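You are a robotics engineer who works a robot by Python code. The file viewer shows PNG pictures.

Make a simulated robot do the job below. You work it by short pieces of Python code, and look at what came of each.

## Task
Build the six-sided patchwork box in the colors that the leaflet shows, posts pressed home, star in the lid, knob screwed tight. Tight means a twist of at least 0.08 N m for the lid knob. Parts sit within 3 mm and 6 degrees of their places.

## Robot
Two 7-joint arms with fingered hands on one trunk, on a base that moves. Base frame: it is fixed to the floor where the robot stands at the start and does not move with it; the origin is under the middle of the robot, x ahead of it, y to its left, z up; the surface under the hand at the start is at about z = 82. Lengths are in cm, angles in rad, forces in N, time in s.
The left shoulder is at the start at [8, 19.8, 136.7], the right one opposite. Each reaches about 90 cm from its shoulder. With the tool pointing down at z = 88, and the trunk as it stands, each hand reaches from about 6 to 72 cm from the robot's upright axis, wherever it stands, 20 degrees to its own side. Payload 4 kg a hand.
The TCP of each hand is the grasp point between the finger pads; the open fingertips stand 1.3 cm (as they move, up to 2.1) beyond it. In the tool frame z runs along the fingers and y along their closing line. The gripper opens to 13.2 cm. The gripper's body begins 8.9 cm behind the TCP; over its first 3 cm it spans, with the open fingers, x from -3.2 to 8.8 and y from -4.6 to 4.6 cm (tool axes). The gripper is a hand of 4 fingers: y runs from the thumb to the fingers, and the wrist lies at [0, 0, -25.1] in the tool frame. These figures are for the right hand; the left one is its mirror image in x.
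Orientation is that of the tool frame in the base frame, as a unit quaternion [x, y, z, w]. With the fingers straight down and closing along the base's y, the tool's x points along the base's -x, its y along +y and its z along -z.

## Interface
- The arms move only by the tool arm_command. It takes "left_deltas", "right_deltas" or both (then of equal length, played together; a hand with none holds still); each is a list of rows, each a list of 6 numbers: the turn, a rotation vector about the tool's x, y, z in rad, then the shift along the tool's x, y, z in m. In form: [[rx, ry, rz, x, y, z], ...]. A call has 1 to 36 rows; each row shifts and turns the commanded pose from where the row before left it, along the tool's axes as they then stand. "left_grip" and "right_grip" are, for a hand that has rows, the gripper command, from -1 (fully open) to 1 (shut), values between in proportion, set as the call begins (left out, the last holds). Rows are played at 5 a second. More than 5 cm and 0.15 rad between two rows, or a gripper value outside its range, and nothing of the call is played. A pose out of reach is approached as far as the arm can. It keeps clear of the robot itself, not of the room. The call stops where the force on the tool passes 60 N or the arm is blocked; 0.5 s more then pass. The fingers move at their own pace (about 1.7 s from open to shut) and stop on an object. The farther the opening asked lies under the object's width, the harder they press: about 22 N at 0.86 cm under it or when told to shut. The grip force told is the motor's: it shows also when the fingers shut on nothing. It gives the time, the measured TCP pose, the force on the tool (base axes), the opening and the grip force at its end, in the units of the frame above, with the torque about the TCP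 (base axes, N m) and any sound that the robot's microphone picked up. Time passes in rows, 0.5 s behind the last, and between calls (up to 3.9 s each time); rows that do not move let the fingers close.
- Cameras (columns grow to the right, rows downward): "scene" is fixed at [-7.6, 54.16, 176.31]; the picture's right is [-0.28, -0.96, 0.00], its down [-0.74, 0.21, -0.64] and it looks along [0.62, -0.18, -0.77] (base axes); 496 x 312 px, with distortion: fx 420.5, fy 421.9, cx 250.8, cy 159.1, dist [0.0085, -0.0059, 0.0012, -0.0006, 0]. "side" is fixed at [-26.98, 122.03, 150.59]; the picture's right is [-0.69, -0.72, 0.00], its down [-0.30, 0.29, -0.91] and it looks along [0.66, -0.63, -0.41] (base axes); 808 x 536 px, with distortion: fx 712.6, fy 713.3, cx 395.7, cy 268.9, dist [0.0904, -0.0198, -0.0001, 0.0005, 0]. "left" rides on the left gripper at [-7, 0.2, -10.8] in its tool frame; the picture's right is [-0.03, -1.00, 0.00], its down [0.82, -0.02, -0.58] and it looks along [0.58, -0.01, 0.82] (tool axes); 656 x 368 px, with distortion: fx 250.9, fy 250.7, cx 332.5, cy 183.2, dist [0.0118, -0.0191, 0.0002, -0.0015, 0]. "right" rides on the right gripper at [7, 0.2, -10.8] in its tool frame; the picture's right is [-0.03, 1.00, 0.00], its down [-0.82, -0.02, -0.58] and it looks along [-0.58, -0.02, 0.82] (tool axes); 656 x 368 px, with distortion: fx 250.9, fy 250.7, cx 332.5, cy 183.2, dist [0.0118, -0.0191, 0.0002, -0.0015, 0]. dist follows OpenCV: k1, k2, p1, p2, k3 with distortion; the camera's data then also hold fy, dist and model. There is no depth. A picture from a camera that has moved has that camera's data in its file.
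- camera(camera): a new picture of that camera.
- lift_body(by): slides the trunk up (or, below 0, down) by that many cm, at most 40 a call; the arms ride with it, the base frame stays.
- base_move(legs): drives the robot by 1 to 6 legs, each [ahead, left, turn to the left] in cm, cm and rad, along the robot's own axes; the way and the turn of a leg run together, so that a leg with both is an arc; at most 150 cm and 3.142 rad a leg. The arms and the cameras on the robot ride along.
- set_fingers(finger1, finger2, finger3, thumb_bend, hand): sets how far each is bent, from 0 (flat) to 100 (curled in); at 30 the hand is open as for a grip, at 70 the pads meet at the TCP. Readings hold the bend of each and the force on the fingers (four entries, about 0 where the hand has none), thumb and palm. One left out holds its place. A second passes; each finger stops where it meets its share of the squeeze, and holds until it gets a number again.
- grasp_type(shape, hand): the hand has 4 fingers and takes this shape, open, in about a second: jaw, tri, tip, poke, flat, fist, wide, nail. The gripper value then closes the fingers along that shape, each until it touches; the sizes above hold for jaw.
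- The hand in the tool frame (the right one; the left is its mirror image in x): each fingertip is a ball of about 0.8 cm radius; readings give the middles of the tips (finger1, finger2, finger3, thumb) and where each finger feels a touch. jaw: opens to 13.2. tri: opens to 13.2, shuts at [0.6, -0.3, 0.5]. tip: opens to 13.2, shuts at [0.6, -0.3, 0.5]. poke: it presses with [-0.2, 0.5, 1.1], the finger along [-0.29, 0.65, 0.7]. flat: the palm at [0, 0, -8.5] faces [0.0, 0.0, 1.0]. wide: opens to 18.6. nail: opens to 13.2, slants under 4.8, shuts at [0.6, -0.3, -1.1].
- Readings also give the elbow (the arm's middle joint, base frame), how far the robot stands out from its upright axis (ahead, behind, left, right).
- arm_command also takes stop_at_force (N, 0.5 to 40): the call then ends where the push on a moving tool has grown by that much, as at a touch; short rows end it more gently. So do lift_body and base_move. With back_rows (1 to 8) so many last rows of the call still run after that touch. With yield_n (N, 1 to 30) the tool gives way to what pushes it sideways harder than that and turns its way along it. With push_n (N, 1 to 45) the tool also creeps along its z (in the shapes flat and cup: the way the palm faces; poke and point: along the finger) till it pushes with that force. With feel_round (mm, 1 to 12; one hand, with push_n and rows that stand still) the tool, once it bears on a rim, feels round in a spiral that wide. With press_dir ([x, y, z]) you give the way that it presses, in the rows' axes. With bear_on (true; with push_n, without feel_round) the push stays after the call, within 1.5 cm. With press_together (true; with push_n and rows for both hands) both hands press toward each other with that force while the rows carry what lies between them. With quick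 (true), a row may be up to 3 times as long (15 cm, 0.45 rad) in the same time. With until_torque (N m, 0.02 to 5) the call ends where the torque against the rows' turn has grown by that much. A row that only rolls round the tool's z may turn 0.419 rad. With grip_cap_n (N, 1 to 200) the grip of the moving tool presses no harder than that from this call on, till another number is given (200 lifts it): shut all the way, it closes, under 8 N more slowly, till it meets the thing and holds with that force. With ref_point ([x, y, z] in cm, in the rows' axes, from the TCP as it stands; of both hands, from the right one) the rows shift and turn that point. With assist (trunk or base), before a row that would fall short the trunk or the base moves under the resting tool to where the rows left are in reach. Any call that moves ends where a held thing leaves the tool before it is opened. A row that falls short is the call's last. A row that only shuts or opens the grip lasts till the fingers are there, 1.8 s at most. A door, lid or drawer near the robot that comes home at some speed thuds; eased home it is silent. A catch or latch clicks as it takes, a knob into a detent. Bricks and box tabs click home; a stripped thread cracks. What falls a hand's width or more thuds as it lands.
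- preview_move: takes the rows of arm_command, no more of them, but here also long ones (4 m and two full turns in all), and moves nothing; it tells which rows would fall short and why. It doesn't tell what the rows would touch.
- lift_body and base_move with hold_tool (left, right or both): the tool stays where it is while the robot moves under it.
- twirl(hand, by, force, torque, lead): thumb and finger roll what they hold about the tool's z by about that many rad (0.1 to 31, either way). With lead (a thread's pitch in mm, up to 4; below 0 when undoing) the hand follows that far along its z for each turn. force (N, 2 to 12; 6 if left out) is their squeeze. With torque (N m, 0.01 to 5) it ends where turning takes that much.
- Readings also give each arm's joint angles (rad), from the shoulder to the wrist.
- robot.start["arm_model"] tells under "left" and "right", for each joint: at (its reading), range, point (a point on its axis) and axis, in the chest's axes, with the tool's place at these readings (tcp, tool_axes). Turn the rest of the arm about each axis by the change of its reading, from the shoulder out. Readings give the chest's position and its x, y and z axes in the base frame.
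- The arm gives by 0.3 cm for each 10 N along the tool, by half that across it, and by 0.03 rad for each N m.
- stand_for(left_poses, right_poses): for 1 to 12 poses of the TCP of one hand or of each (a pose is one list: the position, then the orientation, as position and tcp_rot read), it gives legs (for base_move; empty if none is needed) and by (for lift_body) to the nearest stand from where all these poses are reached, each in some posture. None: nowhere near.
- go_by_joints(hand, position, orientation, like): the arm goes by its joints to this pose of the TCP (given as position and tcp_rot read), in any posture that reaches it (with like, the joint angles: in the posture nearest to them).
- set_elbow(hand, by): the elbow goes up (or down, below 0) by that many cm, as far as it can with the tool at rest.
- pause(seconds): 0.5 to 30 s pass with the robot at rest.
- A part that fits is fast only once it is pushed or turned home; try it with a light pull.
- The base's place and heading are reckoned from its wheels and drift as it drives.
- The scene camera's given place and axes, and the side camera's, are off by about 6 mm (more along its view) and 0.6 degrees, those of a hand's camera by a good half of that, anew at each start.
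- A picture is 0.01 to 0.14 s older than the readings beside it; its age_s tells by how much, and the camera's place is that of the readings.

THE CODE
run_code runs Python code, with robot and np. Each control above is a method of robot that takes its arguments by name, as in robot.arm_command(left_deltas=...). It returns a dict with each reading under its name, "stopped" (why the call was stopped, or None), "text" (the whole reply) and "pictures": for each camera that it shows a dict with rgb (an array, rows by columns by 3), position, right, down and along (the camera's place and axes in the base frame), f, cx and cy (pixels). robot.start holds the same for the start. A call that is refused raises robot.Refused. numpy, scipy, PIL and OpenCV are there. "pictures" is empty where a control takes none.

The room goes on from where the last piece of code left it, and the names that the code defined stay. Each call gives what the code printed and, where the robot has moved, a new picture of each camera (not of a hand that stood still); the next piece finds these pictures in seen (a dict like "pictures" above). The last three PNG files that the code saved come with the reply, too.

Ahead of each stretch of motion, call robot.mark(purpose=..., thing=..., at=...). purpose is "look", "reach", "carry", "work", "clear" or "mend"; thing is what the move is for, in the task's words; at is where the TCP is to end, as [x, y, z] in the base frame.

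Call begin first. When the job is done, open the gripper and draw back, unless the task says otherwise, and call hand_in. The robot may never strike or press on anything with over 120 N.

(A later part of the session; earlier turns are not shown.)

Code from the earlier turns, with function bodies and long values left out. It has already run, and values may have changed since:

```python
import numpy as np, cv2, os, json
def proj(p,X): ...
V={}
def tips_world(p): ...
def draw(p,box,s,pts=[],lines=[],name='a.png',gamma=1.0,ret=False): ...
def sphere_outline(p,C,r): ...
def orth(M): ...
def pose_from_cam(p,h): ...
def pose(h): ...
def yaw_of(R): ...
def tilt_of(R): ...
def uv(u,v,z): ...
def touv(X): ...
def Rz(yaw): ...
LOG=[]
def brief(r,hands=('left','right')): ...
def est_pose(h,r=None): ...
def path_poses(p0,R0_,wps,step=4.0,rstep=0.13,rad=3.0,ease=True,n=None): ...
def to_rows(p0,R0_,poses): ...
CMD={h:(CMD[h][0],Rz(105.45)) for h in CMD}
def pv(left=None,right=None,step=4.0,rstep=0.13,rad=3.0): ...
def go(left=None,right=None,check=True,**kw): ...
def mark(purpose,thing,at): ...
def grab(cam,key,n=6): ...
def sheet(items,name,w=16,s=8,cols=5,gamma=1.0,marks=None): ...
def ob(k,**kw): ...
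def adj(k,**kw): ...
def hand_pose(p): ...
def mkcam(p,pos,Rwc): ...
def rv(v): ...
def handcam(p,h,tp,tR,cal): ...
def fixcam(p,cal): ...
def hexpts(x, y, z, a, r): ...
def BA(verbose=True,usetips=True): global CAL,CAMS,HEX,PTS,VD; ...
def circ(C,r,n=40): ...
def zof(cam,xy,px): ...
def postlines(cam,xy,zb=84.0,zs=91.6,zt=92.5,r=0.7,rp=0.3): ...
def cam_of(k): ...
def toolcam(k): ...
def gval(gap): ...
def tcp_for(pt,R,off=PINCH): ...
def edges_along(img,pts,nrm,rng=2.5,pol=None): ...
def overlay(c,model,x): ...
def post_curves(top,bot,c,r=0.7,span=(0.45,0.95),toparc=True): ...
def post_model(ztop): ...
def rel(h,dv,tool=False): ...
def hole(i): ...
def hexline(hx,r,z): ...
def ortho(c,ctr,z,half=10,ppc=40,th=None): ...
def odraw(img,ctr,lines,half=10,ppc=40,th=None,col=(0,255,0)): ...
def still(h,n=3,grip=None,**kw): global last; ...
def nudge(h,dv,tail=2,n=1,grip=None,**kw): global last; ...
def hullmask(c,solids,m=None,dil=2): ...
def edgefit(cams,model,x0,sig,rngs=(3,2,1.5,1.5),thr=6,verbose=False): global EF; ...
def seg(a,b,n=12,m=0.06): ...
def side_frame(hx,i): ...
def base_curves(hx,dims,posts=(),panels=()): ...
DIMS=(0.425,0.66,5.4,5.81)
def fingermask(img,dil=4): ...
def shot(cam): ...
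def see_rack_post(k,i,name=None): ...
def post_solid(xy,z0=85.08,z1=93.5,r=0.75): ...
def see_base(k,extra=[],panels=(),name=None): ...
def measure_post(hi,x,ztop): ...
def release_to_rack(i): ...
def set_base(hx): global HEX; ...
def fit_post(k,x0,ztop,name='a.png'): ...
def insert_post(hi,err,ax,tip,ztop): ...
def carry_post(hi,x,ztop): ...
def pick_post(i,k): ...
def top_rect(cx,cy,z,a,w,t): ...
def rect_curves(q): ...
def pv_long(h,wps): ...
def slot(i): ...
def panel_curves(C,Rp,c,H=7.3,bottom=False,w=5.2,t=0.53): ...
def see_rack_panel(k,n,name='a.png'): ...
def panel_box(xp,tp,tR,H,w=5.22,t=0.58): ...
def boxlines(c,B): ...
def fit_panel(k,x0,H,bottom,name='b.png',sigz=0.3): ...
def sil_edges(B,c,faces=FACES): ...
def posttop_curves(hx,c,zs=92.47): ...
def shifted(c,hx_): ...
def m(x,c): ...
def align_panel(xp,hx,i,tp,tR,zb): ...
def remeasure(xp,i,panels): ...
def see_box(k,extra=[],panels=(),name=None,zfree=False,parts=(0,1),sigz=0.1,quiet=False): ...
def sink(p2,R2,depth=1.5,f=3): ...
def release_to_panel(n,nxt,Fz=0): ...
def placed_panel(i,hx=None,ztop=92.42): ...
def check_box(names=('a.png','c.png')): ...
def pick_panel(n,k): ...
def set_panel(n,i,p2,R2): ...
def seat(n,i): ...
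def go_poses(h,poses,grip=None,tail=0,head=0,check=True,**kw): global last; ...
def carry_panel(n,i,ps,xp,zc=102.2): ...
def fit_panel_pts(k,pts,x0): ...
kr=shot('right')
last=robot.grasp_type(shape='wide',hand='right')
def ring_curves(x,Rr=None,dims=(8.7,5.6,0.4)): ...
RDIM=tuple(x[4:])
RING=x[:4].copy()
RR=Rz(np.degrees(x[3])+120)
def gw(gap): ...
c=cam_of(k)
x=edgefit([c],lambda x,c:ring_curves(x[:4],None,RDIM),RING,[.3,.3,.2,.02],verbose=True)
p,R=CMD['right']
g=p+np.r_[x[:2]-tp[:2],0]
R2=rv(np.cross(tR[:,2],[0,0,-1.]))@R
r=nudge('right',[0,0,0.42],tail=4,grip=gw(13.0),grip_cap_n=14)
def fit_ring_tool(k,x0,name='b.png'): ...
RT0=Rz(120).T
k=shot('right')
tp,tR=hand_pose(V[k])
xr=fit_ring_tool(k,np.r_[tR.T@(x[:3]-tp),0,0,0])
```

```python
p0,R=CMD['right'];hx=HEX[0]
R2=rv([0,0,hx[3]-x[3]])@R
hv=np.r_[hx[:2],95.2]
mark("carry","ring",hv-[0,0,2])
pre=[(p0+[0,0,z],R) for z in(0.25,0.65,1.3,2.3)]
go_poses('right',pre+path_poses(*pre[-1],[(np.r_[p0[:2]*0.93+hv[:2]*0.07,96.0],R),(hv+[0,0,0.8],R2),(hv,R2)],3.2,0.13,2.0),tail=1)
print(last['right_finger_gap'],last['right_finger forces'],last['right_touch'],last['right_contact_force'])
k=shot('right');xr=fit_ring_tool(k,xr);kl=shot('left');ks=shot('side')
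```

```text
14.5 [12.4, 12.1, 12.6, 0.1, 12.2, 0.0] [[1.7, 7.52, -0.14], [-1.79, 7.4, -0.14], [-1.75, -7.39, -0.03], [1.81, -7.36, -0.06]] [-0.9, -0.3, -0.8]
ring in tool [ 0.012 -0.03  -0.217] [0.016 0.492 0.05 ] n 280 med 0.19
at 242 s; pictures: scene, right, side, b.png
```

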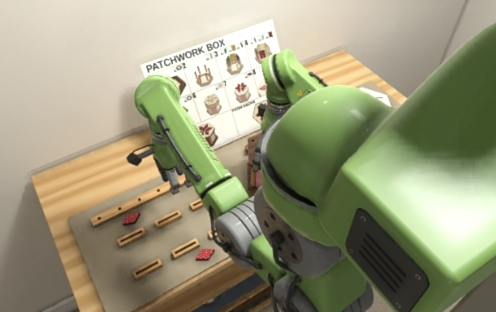

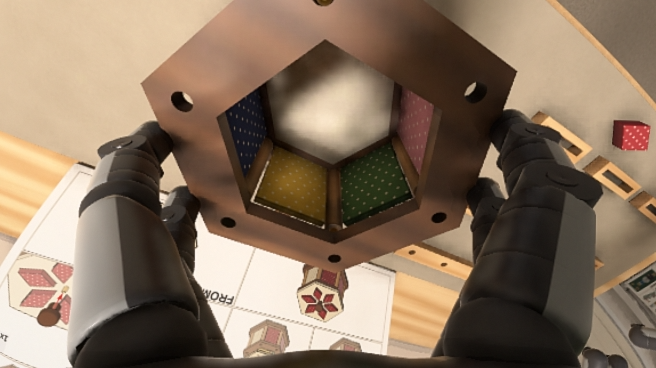

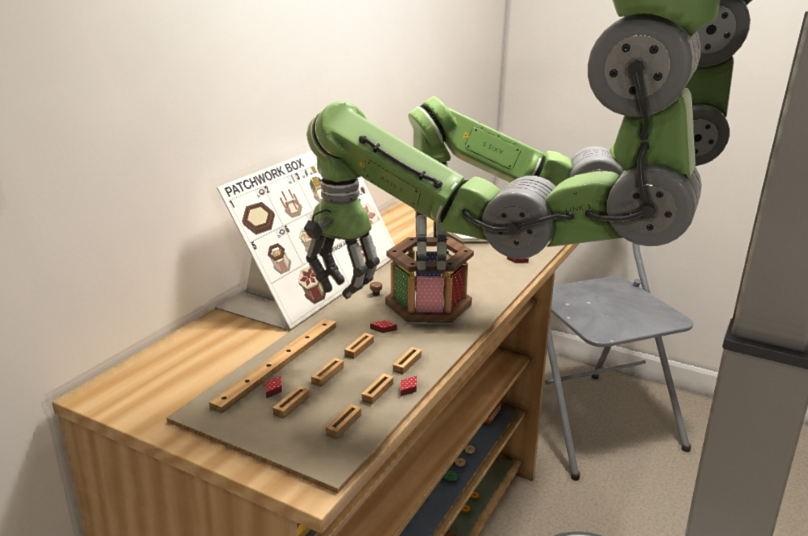

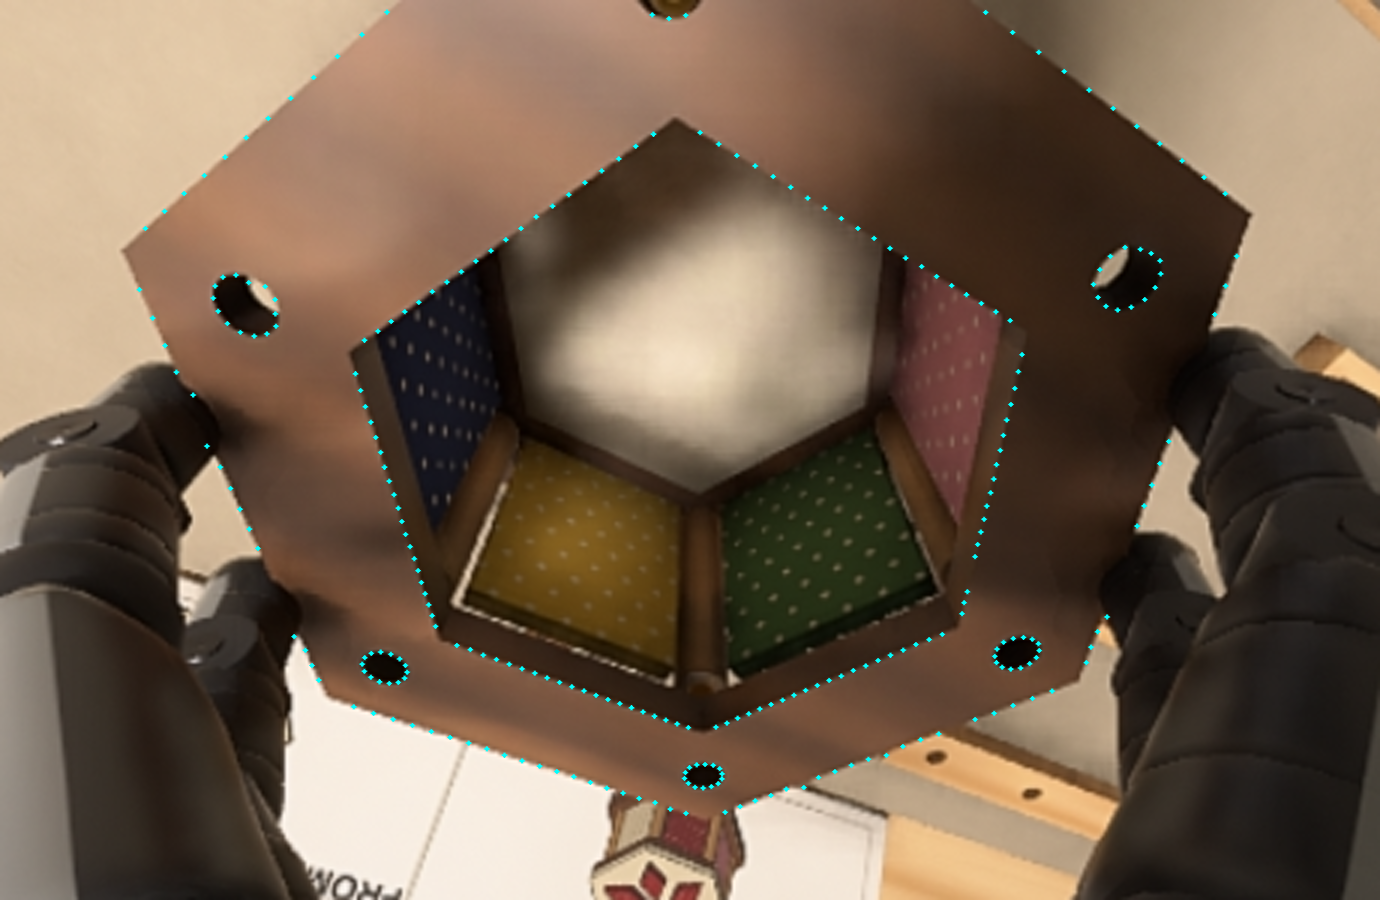

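```python
tp,tR=hand_pose(V[k]);c=cam_of(k)
RW=tR@rv(xr[3:])@RT0;RC=tp+tR@xr[:3]
def poly_mask(c,Pts):
    m=np.zeros(c['rgb'].shape[:2],np.uint8);cv2.fillPoly(m,[np.round(proj(c,Pts)).astype(np.int32)],1);return m
inn=poly_mask(c,RC+hexpts(0,0,0,0,5.45)@RW.T)&poly_mask(c,RC+hexpts(0,0,-1.0,0,5.45)@RW.T)
c['mask']=1-inn
def cream(x,c):
    w=hexpts(x[0],x[1],85.08+x[3],x[2],DIMS[3]);return [(seg(w[i],w[(i+1)%6],24),None) for i in range(6)]
for sz in(0.001,0.1):
    xb=edgefit([c],cream,[*HEX[0][:2],HEX[0][3],0],[.3,.3,.02,sz],verbose=True,thr=4)
    print('box - ring',xb[:2]-RC[:2],'dyaw',(np.degrees(xb[2])-np.degrees(np.arctan2(RW[1,0],RW[0,0]))+30)%60-30,'ring tilt',np.degrees(RW[:2,2]),'ring top z',RC[2])
hxb=[xb[0],xb[1],85.08,xb[2],7.0]
L=sum([postlines(c,q,85.08,92.47,93.47)[1:] for q in hexpts(*hxb)],[])
draw(c,(200,0,460,260),4.5,EF['pts'][0],L,name='a.png',gamma=0.6)
cl=cam_of(kl);q=proj(cl,np.r_[HEX[0][:2],92])[0]
L=sum([postlines(cl,q_,85.08,92.47,93.47)[1:] for q_ in hexpts(*HEX[0])],[])+[proj(cl,o) for o in ring_curves(RC,RW,RDIM)]
draw(cl,(240,250,400,368),8,[],L,name='b.png',gamma=0.7)
cs=cam_of(ks)
L=sum([postlines(cs,q_,85.08,92.47,93.47)[1:] for q_ in hexpts(*HEX[0])],[])+[proj(cs,o) for o in ring_curves(RC,RW,RDIM)]
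draw(cs,(380,225,485,295),12,[],L,name='c.png',gamma=0.7)
```

```text
fit [61.333 27.015  0.261 -0.   ] n 85 med res px 0.07
box - ring [0.077 0.017] dyaw -0.24626314226687995 ring tilt [0.536 0.407] ring top z 95.24221064401974
fit [61.341 27.022  0.261 -0.019] n 85 med res px 0.07
box - ring [0.085 0.024] dyaw -0.2416487919224508 ring tilt [0.536 0.407] ring top z 95.24221064401974
at 242 s; pictures: a.png, b.png, c.png
```

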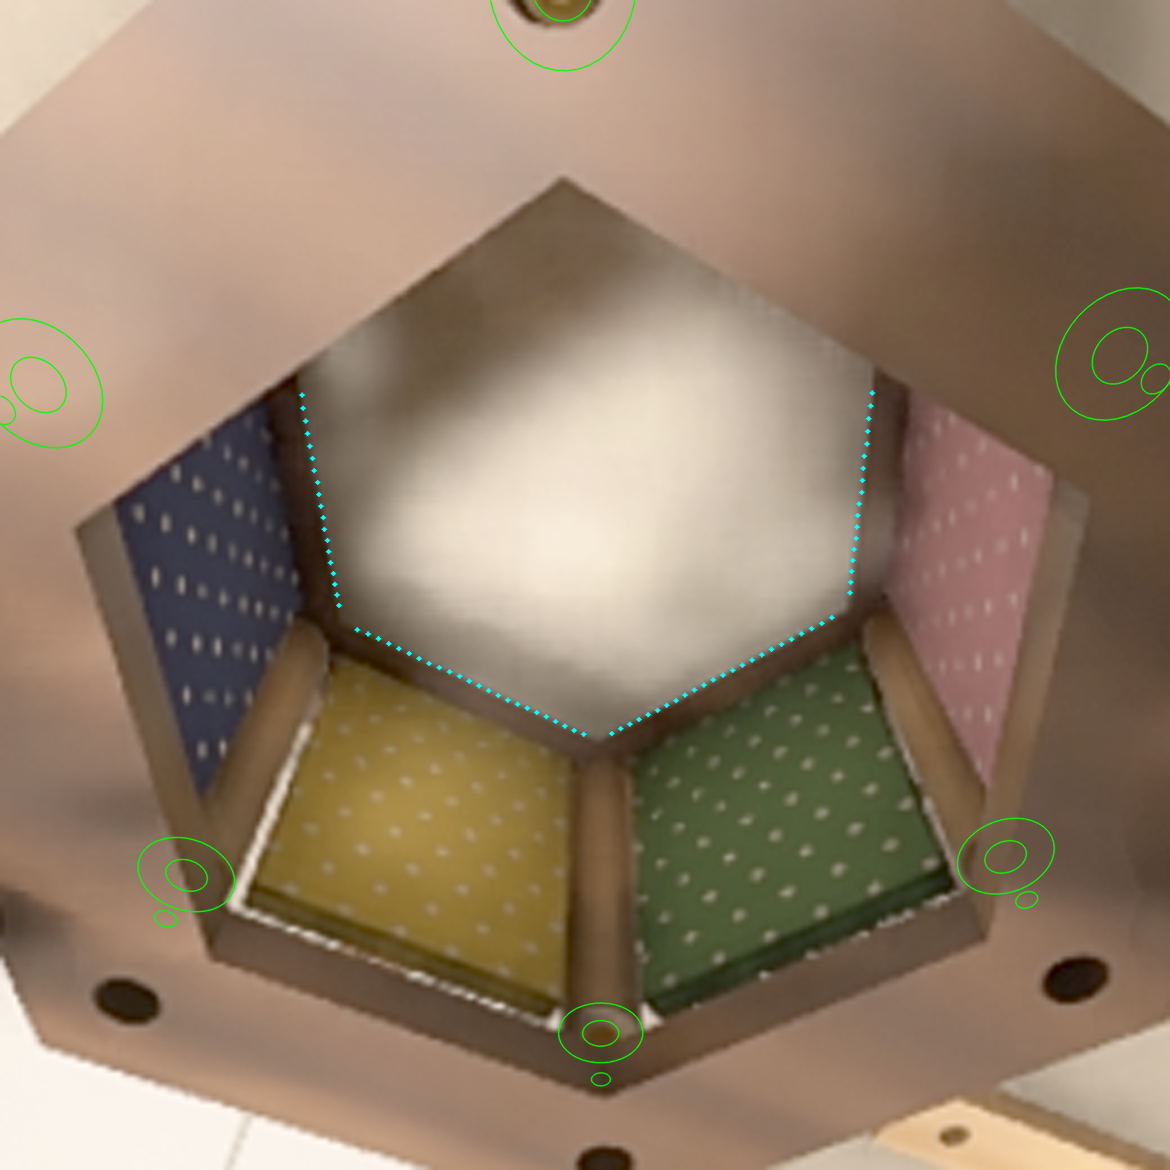

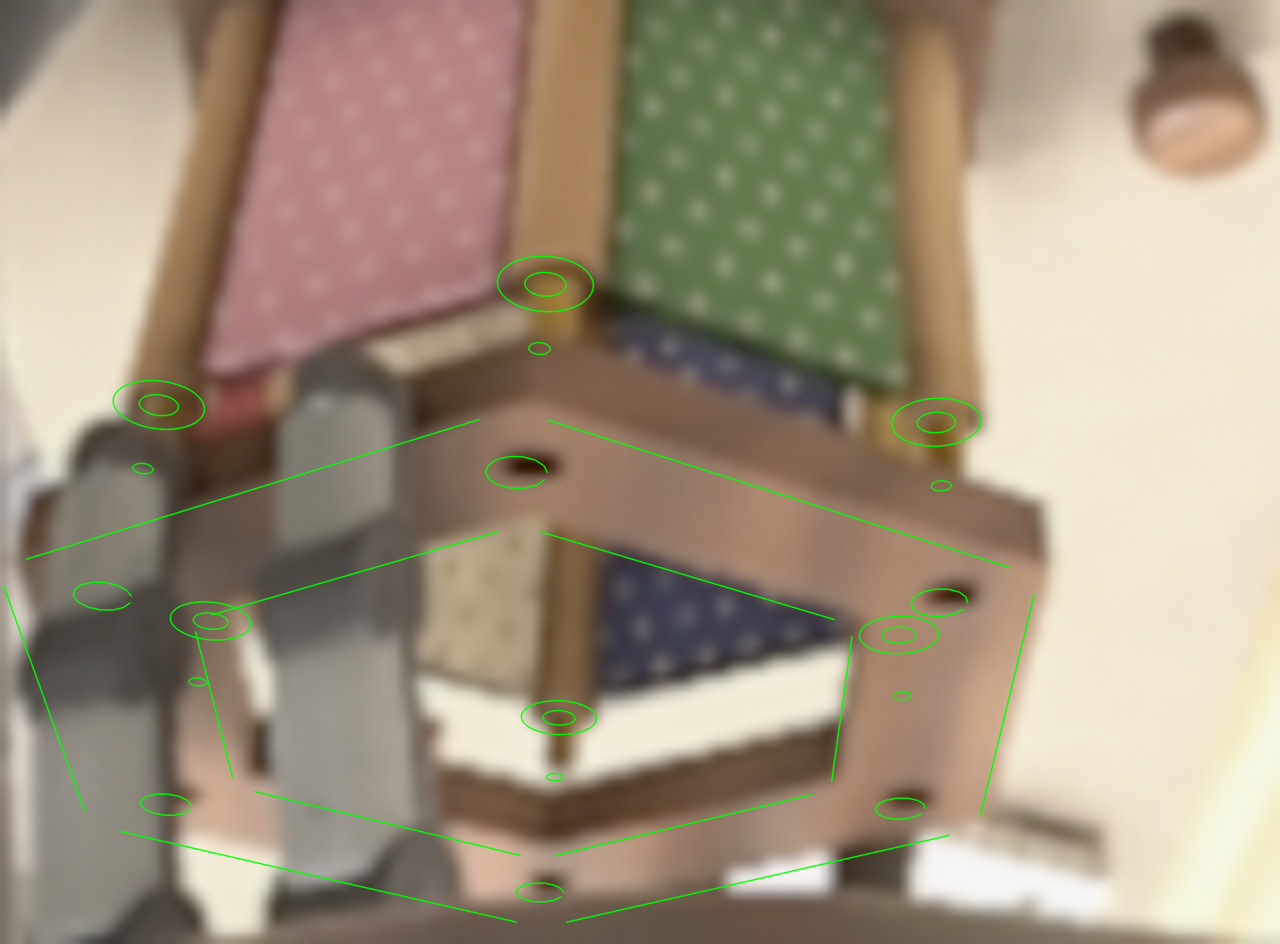

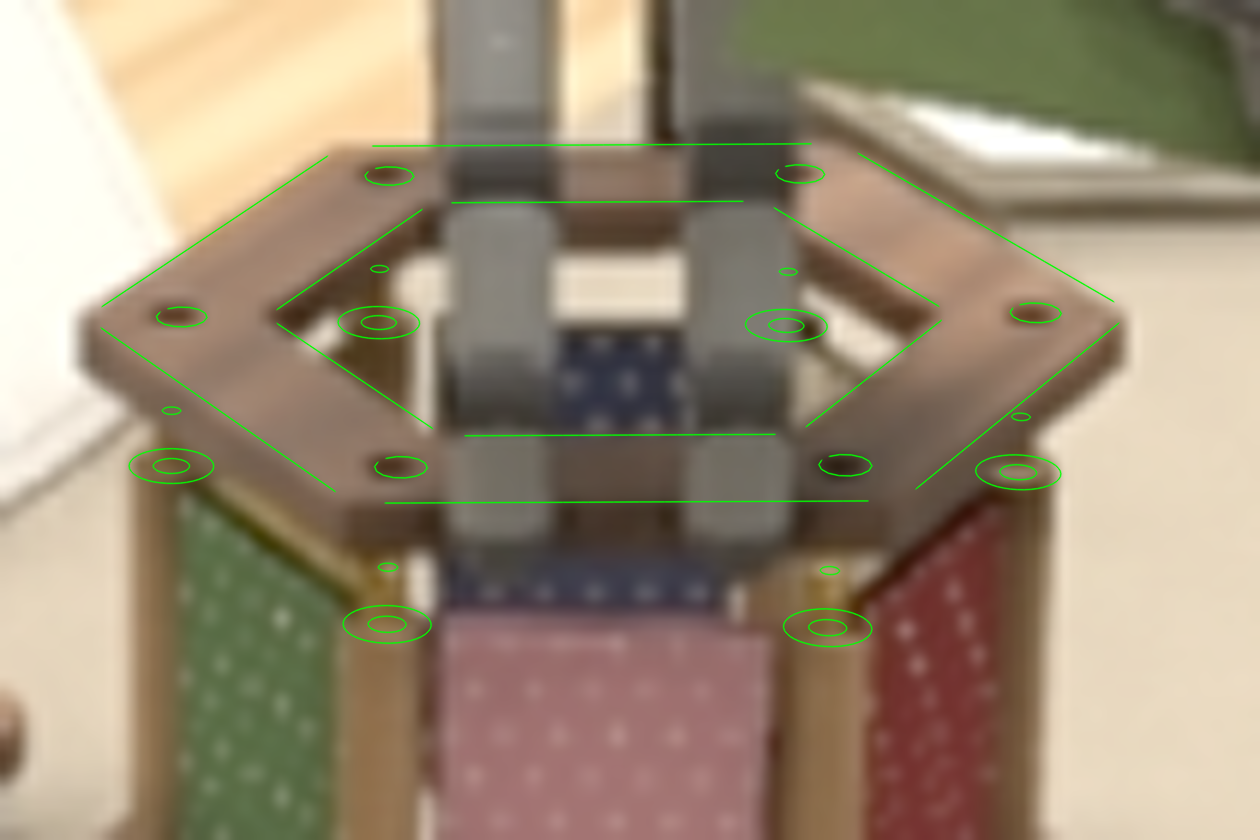

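```python
p,R=CMD['right']
Q=rv([0,0,np.radians(-0.24)])@rv(0.85*np.cross(RW[:,2],[0,0,1.]))
R2=Q@R;p2=p+np.r_[xb[:2]-RC[:2],0]
r=go(right=[(p2-[0,0,0.45],R2),(p2-[0,0,2.3],R2)],step=0.3,rad=0.05,ease=False,stop_at_force=4)
tp,tR=est_pose('right');print('ring top z',(tp+tR@xr[:3])[2],r.get('heard'))
```

```text
right rows 8 cmd [61.452 27.14  92.9  ] est-cmd [-0.057 -0.053  0.576] yaw 135.13 tilt [0.428 0.26 ]
t=244.1 stopped=stopped in row 8 (right hand): the force on the tool changed by as much as was asked; the commanded pose now lies on the row's line, as far along as the tool got
 right pos [61.39, 27.11, 93.49] F [-0.6, 0.6, 1.0] T [0.02, 0.0, 0.03] gap 14.5 gf 14.3 ff [12.3, 12.1, 12.8, 0.1, 12.1, 0.1]
  right_touch: [[1.84, 7.5, -0.12], [-1.79, 7.59, -0.13], [-1.82, -7.4, 0.08], [1.83, -7.38, -0.15]]
  right joints allow a turn about the tool's z of: [2.793, -3.665]
  stopped in row 8 (right hand): the force on the tool changed by as much as was asked; the commanded pose now lies on the row's line, as far along as the tool got
ring top z 93.69251831382252 None
at 244 s; pictures: scene, right, side
```

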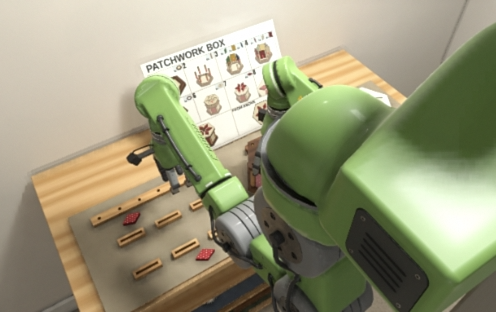

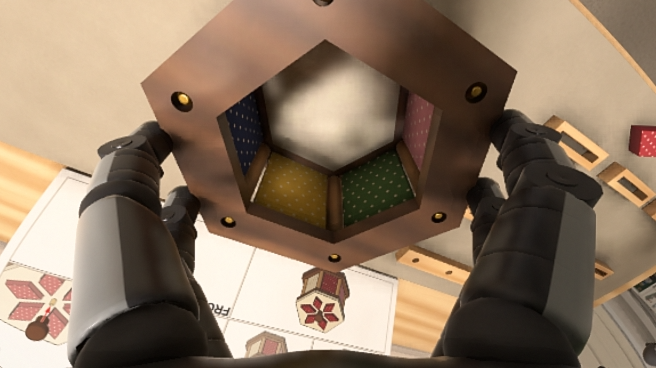

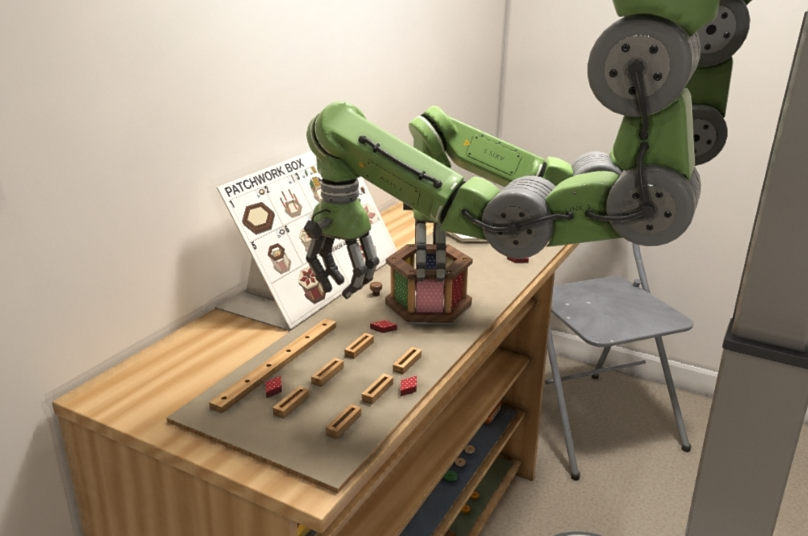

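```python
mark("work","ring",CMD['right'][0])
r=still('right',5,push_n=22);print(r['right_contact_force'],r['right_torque'],r.get('heard'),r['stopped'],r['right_touch'])
k=shot('right');xr2=fit_ring_tool(k,xr);tp,tR=hand_pose(V[k]);print('ring top z',(tp+tR@xr2[:3])[2])
ks=shot('side');cs=cam_of(ks);draw(cs,(380,235,485,305),12,name='c.png',gamma=0.7)
```

```text
[-3.0, -3.0, 21.8] [0.01, 0.09, -0.02] pop None [[1.81, 7.47, -0.34], [-1.76, 7.38, -0.23], [-1.85, -7.57, -0.15], [1.88, -7.45, -0.24]]
ring in tool [ 0.038 -0.036 -0.375] [0.044 1.284 0.03 ] n 279 med 0.21
ring top z 93.6528890130765
at 245 s; pictures: scene, side, b.png, c.png
```

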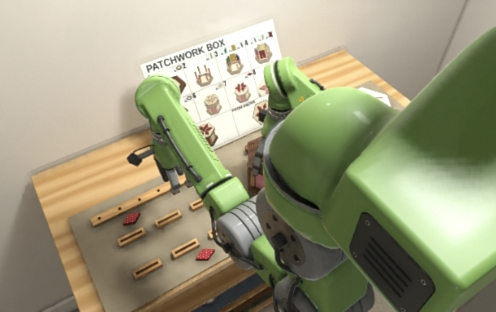

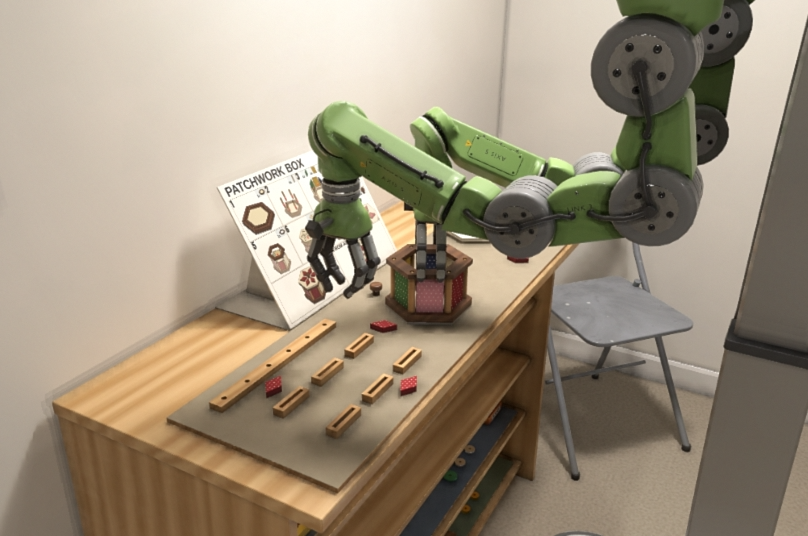

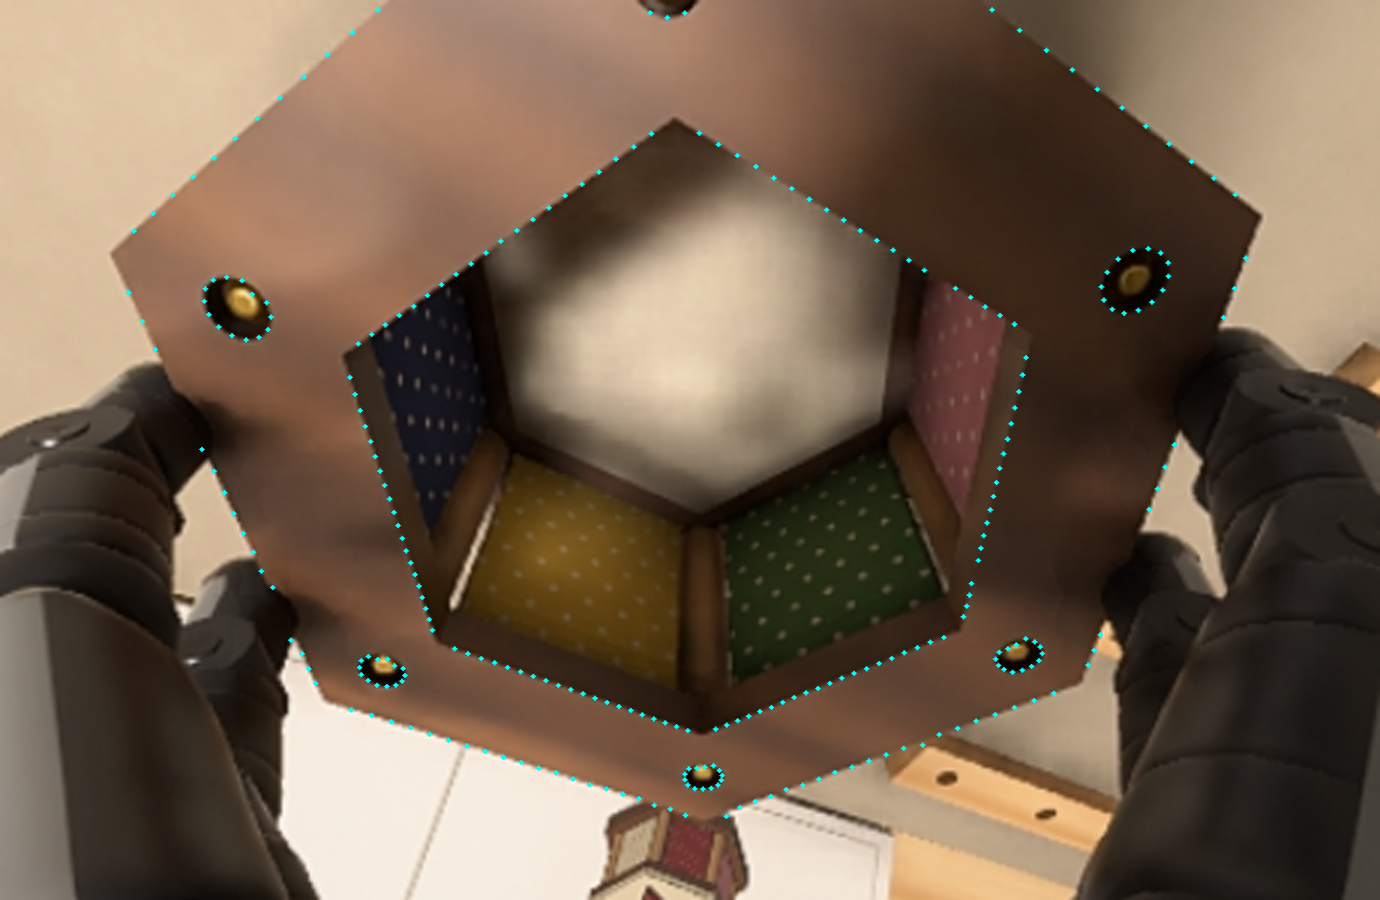

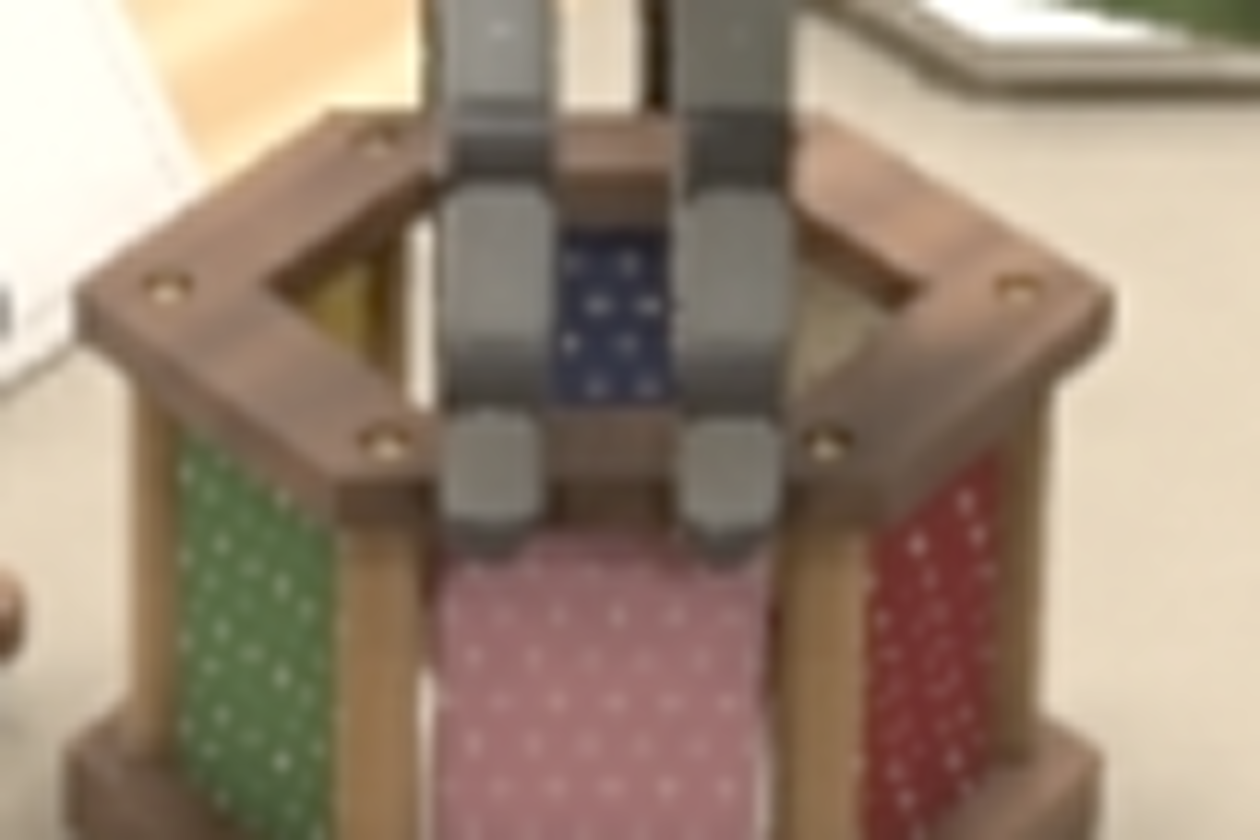

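```python
print(LOG[-1])
CMD['right']=(np.r_[CMD['right'][0][:2],tp[2]-21.8/17.5],CMD['right'][1])
r=nudge('right',[0,0,0.95],n=2,tail=3)
```

```text
time_s: 245.3
left_position: [55.98, 53.76, 98.99]
left_tcp_rot: [0.797, -0.605, 0.001, 0.001]
left_contact_force: [0.0, -0.1, -0.6]
left_mean force: [0.15, -0.02, 0.19]
left_torque: [-0.02, -0.01, -0.01]
left_finger_gap: 2.26
left_finger_force: 0.0
left_shape: jaw
left_bend: [63.0, 64.0, 64.0, 63.0]
left_finger forces: [0.1, 0.0, 0.1, 0.1, 0.0, 0.1]
left_fingertips: [[-1.79, 1.94, 0.56], [1.79, 1.92, 0.5], [1.84, -1.88, 0.49], [-1.8, -1.9, 0.5]]
left_joint angles: [0.075, -0.213, 1.267, 0.918, 2.084, 2.594, -1.129]
left_elbow: [28.41, 43.83, 115.43]
right_position: [61.47, 27.22, 93.2]
right_tcp_rot: [-0.383, 0.924, 0.003, 0.01]
right_contact_force: [-3.0, -3.0, 21.8]
right_mean force: [-2.12, -1.94, 15.89]
right_torque: [0.01, 0.09, -0.02]
right_finger_gap: 14.65
right_finger_force: 13.3
right_shape: wide
right_bend: [24.0, 24.0, 24.0, 20.0]
right_finger forces: [12.6, 12.0, 13.5, 0.0, 10.9, 0.0]
right_fingertips: [[1.77, 7.94, 0.13], [-1.8, 8.09, 0.12], [-1.8, -7.99, 0.26], [1.89, -7.93, 0.11]]
right_touch: [[1.81, 7.47, -0.34], [-1.76, 7.38, -0.23], [-1.85, -7.57, -0.15], [1.88, -7.45, -0.24]]
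right_joint angles: [-0.368, -0.045, 0.778, 1.222, 2.145, 2.517, 0.422]
right_elbow: [37.39, 9.29, 110.28]
right joints allow a turn about the tool's z of: [2.793, -3.665]
trunk travel left (down, up): [-78.1, 5.9]
robot x, y, heading: [13.8, 18.19, 0.27]
stands out: [56.2, 27.5, 32.4, 28.5]
chest position: [13.67, 18.31, 137.1]
chest axes: [[0.9639, 0.2662, 0.0005], [-0.2662, 0.9639, -0.0003], [-0.0006, 0.0002, 1.0]]
heard: pop
right nudge [0.   0.   0.95] est [61.394 27.086 93.425] F [1.0, 0.8, 3.7] mean [0.16, -0.16, 4.34] T [0.0, 0.03, -0.02] stop None pop, pop, pop
at 246 s; pictures: scene, side
```

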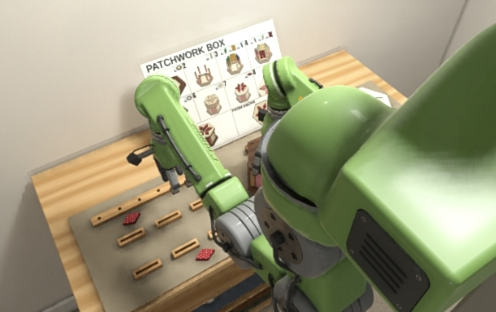

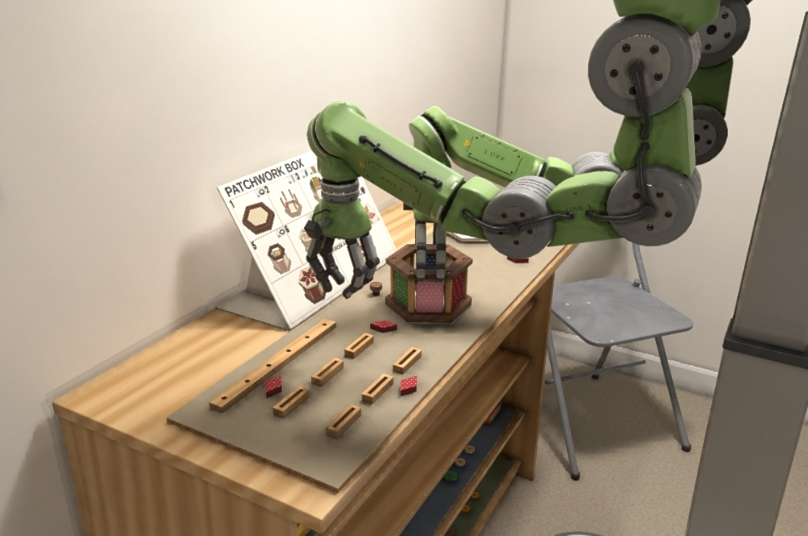

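```python
r=nudge('right',[0,0,0.4],n=2,tail=3)
k=shot('right');xr3=fit_ring_tool(k,xr);tp,tR=hand_pose(V[k]);print('ring top z',(tp+tR@xr3[:3])[2])
```

```text
right nudge [0.  0.  0.4] est [61.457 26.966 93.543] F [-1.0, -1.0, -0.8] mean [-0.4, 0.19, -0.42] T [0.04, 0.03, -0.02] stop None 
ring in tool [ 0.017 -0.036 -0.225] [0.117 0.863 0.032] n 277 med 0.21
ring top z 93.7682910546799
at 248 s; pictures: scene, side, b.png
```

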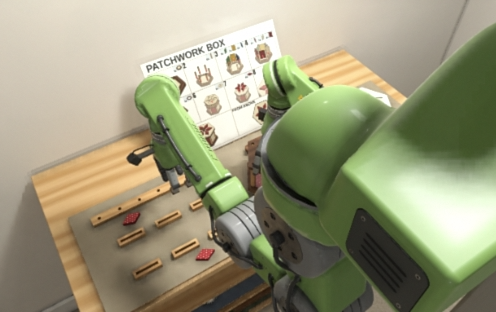

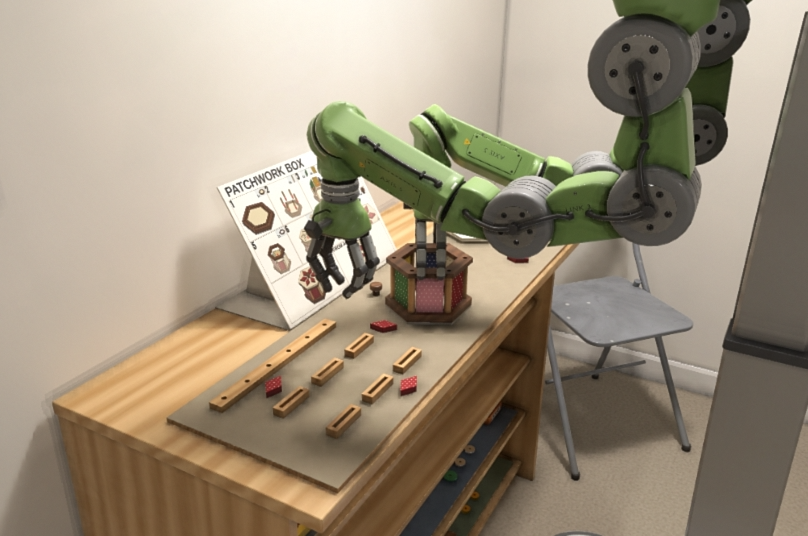

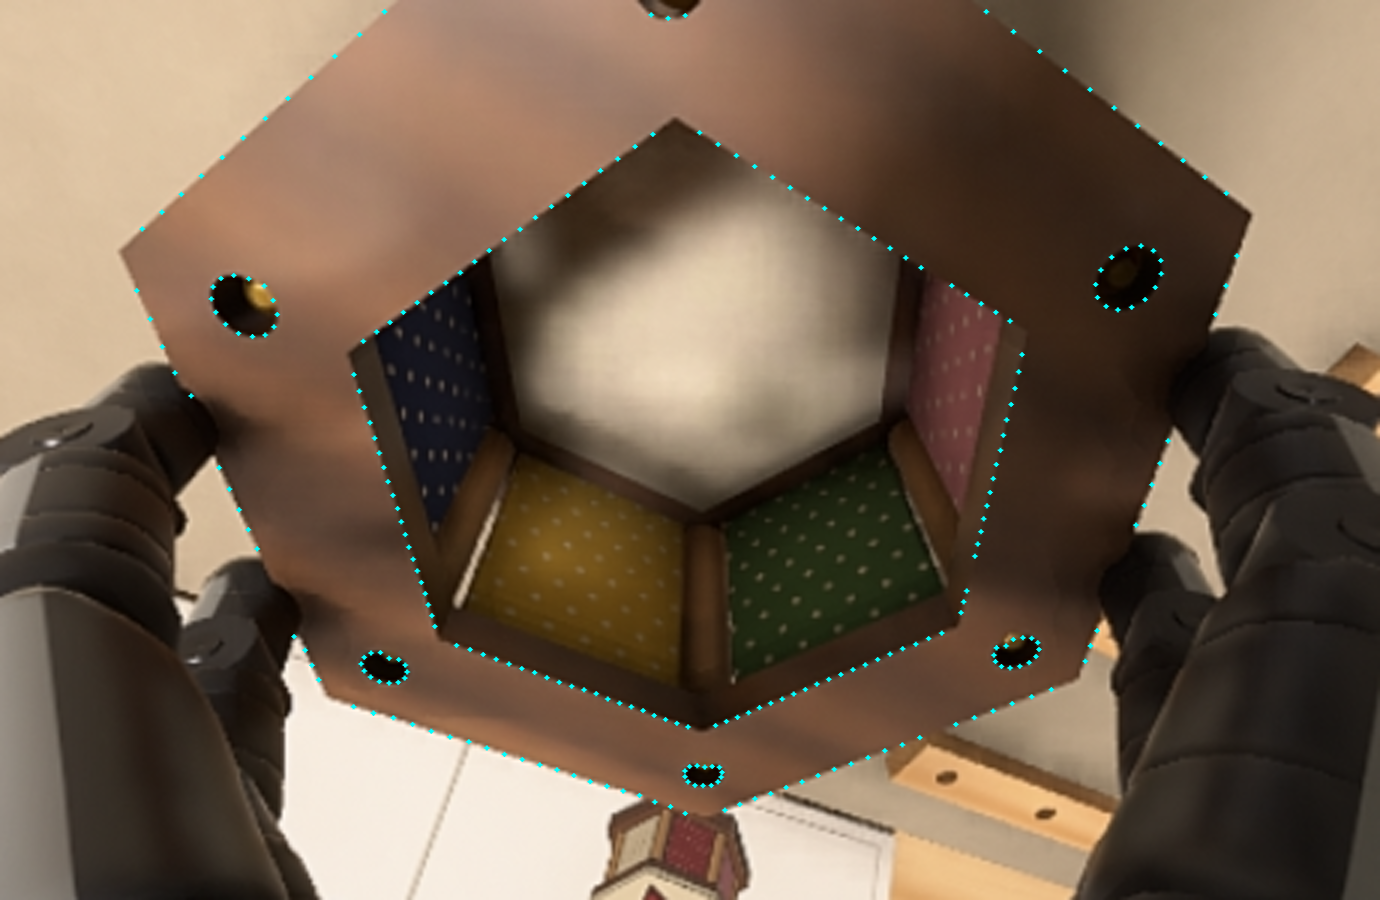

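```python
p0,R=CMD['right']
mark("mend","ring",uv(8,-26,98))
r=go(right=[(p0+[0,0,1.6],R)],step=0.4,ease=False,stop_at_force=3,quiet=True);print(r['stopped'],r['right_contact_force'],r.get('heard'))
assert not r['stopped']
go(right=[(p0+[0,0,3.5],R),(uv(8,-26,98),R)],rad=1.5,step=3.2,quiet=True)
print(last['right_finger forces'],last.get('heard'))
ks=shot('side');cs=cam_of(ks);kl=shot('left')
draw(cs,(380,235,485,330),11,[],sum([postlines(cs,q_,85.08,92.47,93.47)[1:] for q_ in hexpts(*HEX[0])],[]),name='c.png',gamma=0.8)
```

```text
None [-0.3, -0.2, -1.5] None
[12.1, 11.9, 12.8, 0.1, 11.3, 0.1] None
at 251 s; pictures: scene, right, side, c.png
```

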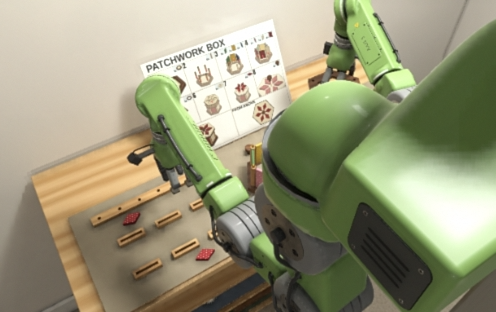

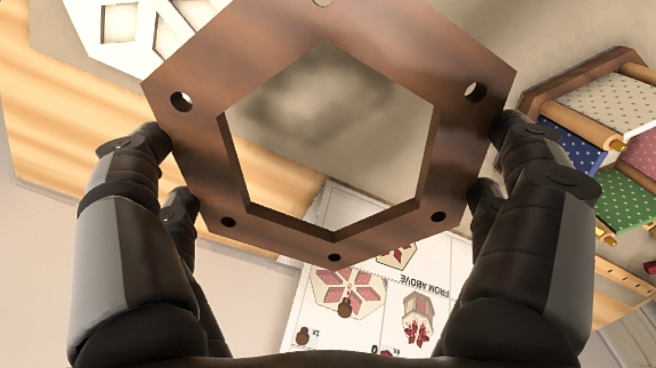

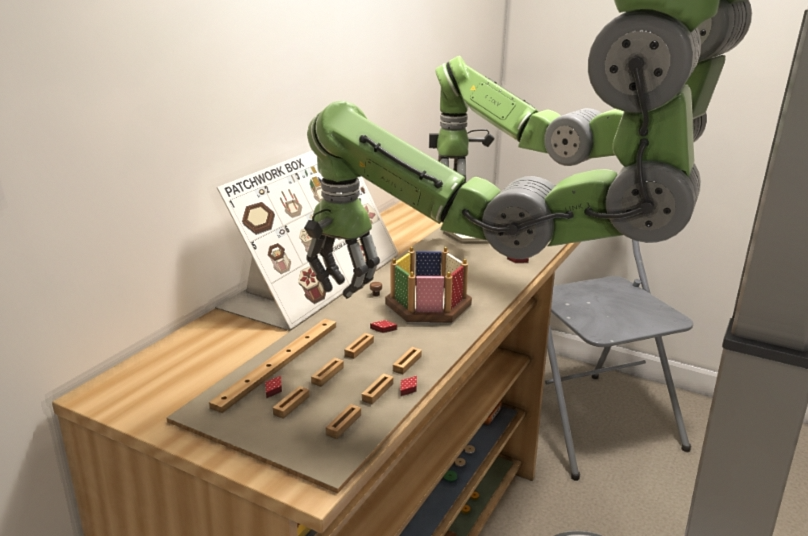

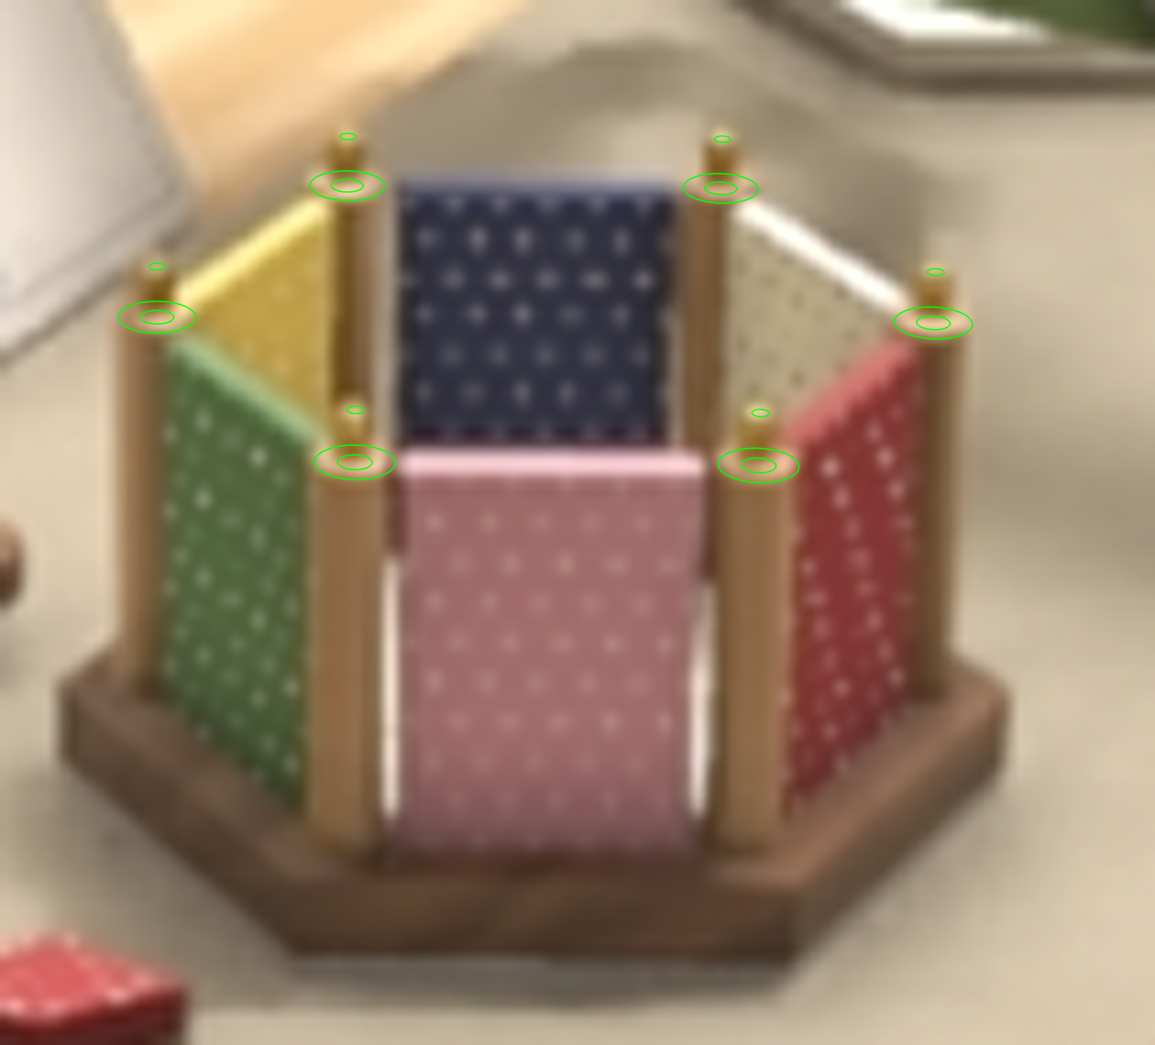

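```python
def post_R(i):
    q=hole(i)-HEX[0][:3];a=np.degrees(np.arctan2(q[1],q[0]));ps={3:165,0:165,5:225,2:225,1:285,4:285}[i]
    return Rz(a+180*np.round((ps-a)/180))
def fingers(h,**kw):
    global last
    last=robot.set_fingers(hand=h,**kw);r=last;LOG.append(r['text'])
    print('bend',r[h+'_bend'],'ff',r[h+'_finger forces'],'touch',r.get(h+'_touch'),'F',r[h+'_contact_force'],r.get('heard',''))
    return r
POFF=np.array([-1.85,0.03,0.5])
def over_post(i,lift=False):
    R2=post_R(i);g=tcp_for([*hole(i)[:2],91.4],R2,POFF);p0,R=CMD['left']
    mark("mend","post",g)
    w=([(np.r_[p0[:2],95.6],R)] if lift else [])+[(np.r_[g[:2],96.0],R2),(np.r_[g[:2],95.2],R2)]
    go(left=w,rad=1.0,step=3,tail=1,quiet=True)
    return shot('left')
def see_top(k,i,name=None):
    c=cam_of(k)
    def m(x,c):
        top=np.r_[x,92.5];v=c['position']-top;v[2]=0;e1=v/np.linalg.norm(v);e2=np.cross([0,0,1.],e1)
        t=np.linspace(-2.2,2.2,30)[:,None];t2=np.linspace(-1.7,1.7,16)[:,None]
        return [top+0.7*(np.cos(t)*e1+np.sin(t)*e2),top+0.35*(np.cos(t2)*e1+np.sin(t2)*e2)]
    x=edgefit([c],m,hole(i)[:2],[.3,.3],rngs=(3,2,1.5))
    print('post',i,'seen-model',x-hole(i)[:2],'n',EF['n'],'med %.2f'%EF['med'])
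    if name:
        q=proj(c,np.r_[x,92.5])[0];draw(c,(q[0]-50,q[1]-50,q[0]+50,q[1]+50),8,EF['pts'][0],overlay(c,m,x),name=name)
    return x
mark("mend","post",tcp_for([*hole(3)[:2],91.4],post_R(3),POFF))
fingers('left',finger2=32,finger3=32);print(last['left_fingertips'])
k=over_post(3);print(last['left_fingertips'])
xy=see_top(k,3,'a.png')
```

```text
bend [63.0, 47.0, 47.0, 63.0] ff [0.0, 0.0, 0.0, 0.0, 0.0, 0.0] touch None F [-0.5, 0.3, 0.1] 
[[-1.79, 1.94, 0.56], [1.75, 4.42, 0.92], [1.77, -4.41, 0.88], [-1.8, -1.9, 0.5]]
[[-1.79, 1.94, 0.56], [1.82, 7.03, 0.53], [1.78, -6.99, 0.49], [-1.8, -1.9, 0.5]]
post 3 seen-model [0.039 0.094] n 45 med 0.43
at 255 s; pictures: scene, left, side, a.png
```

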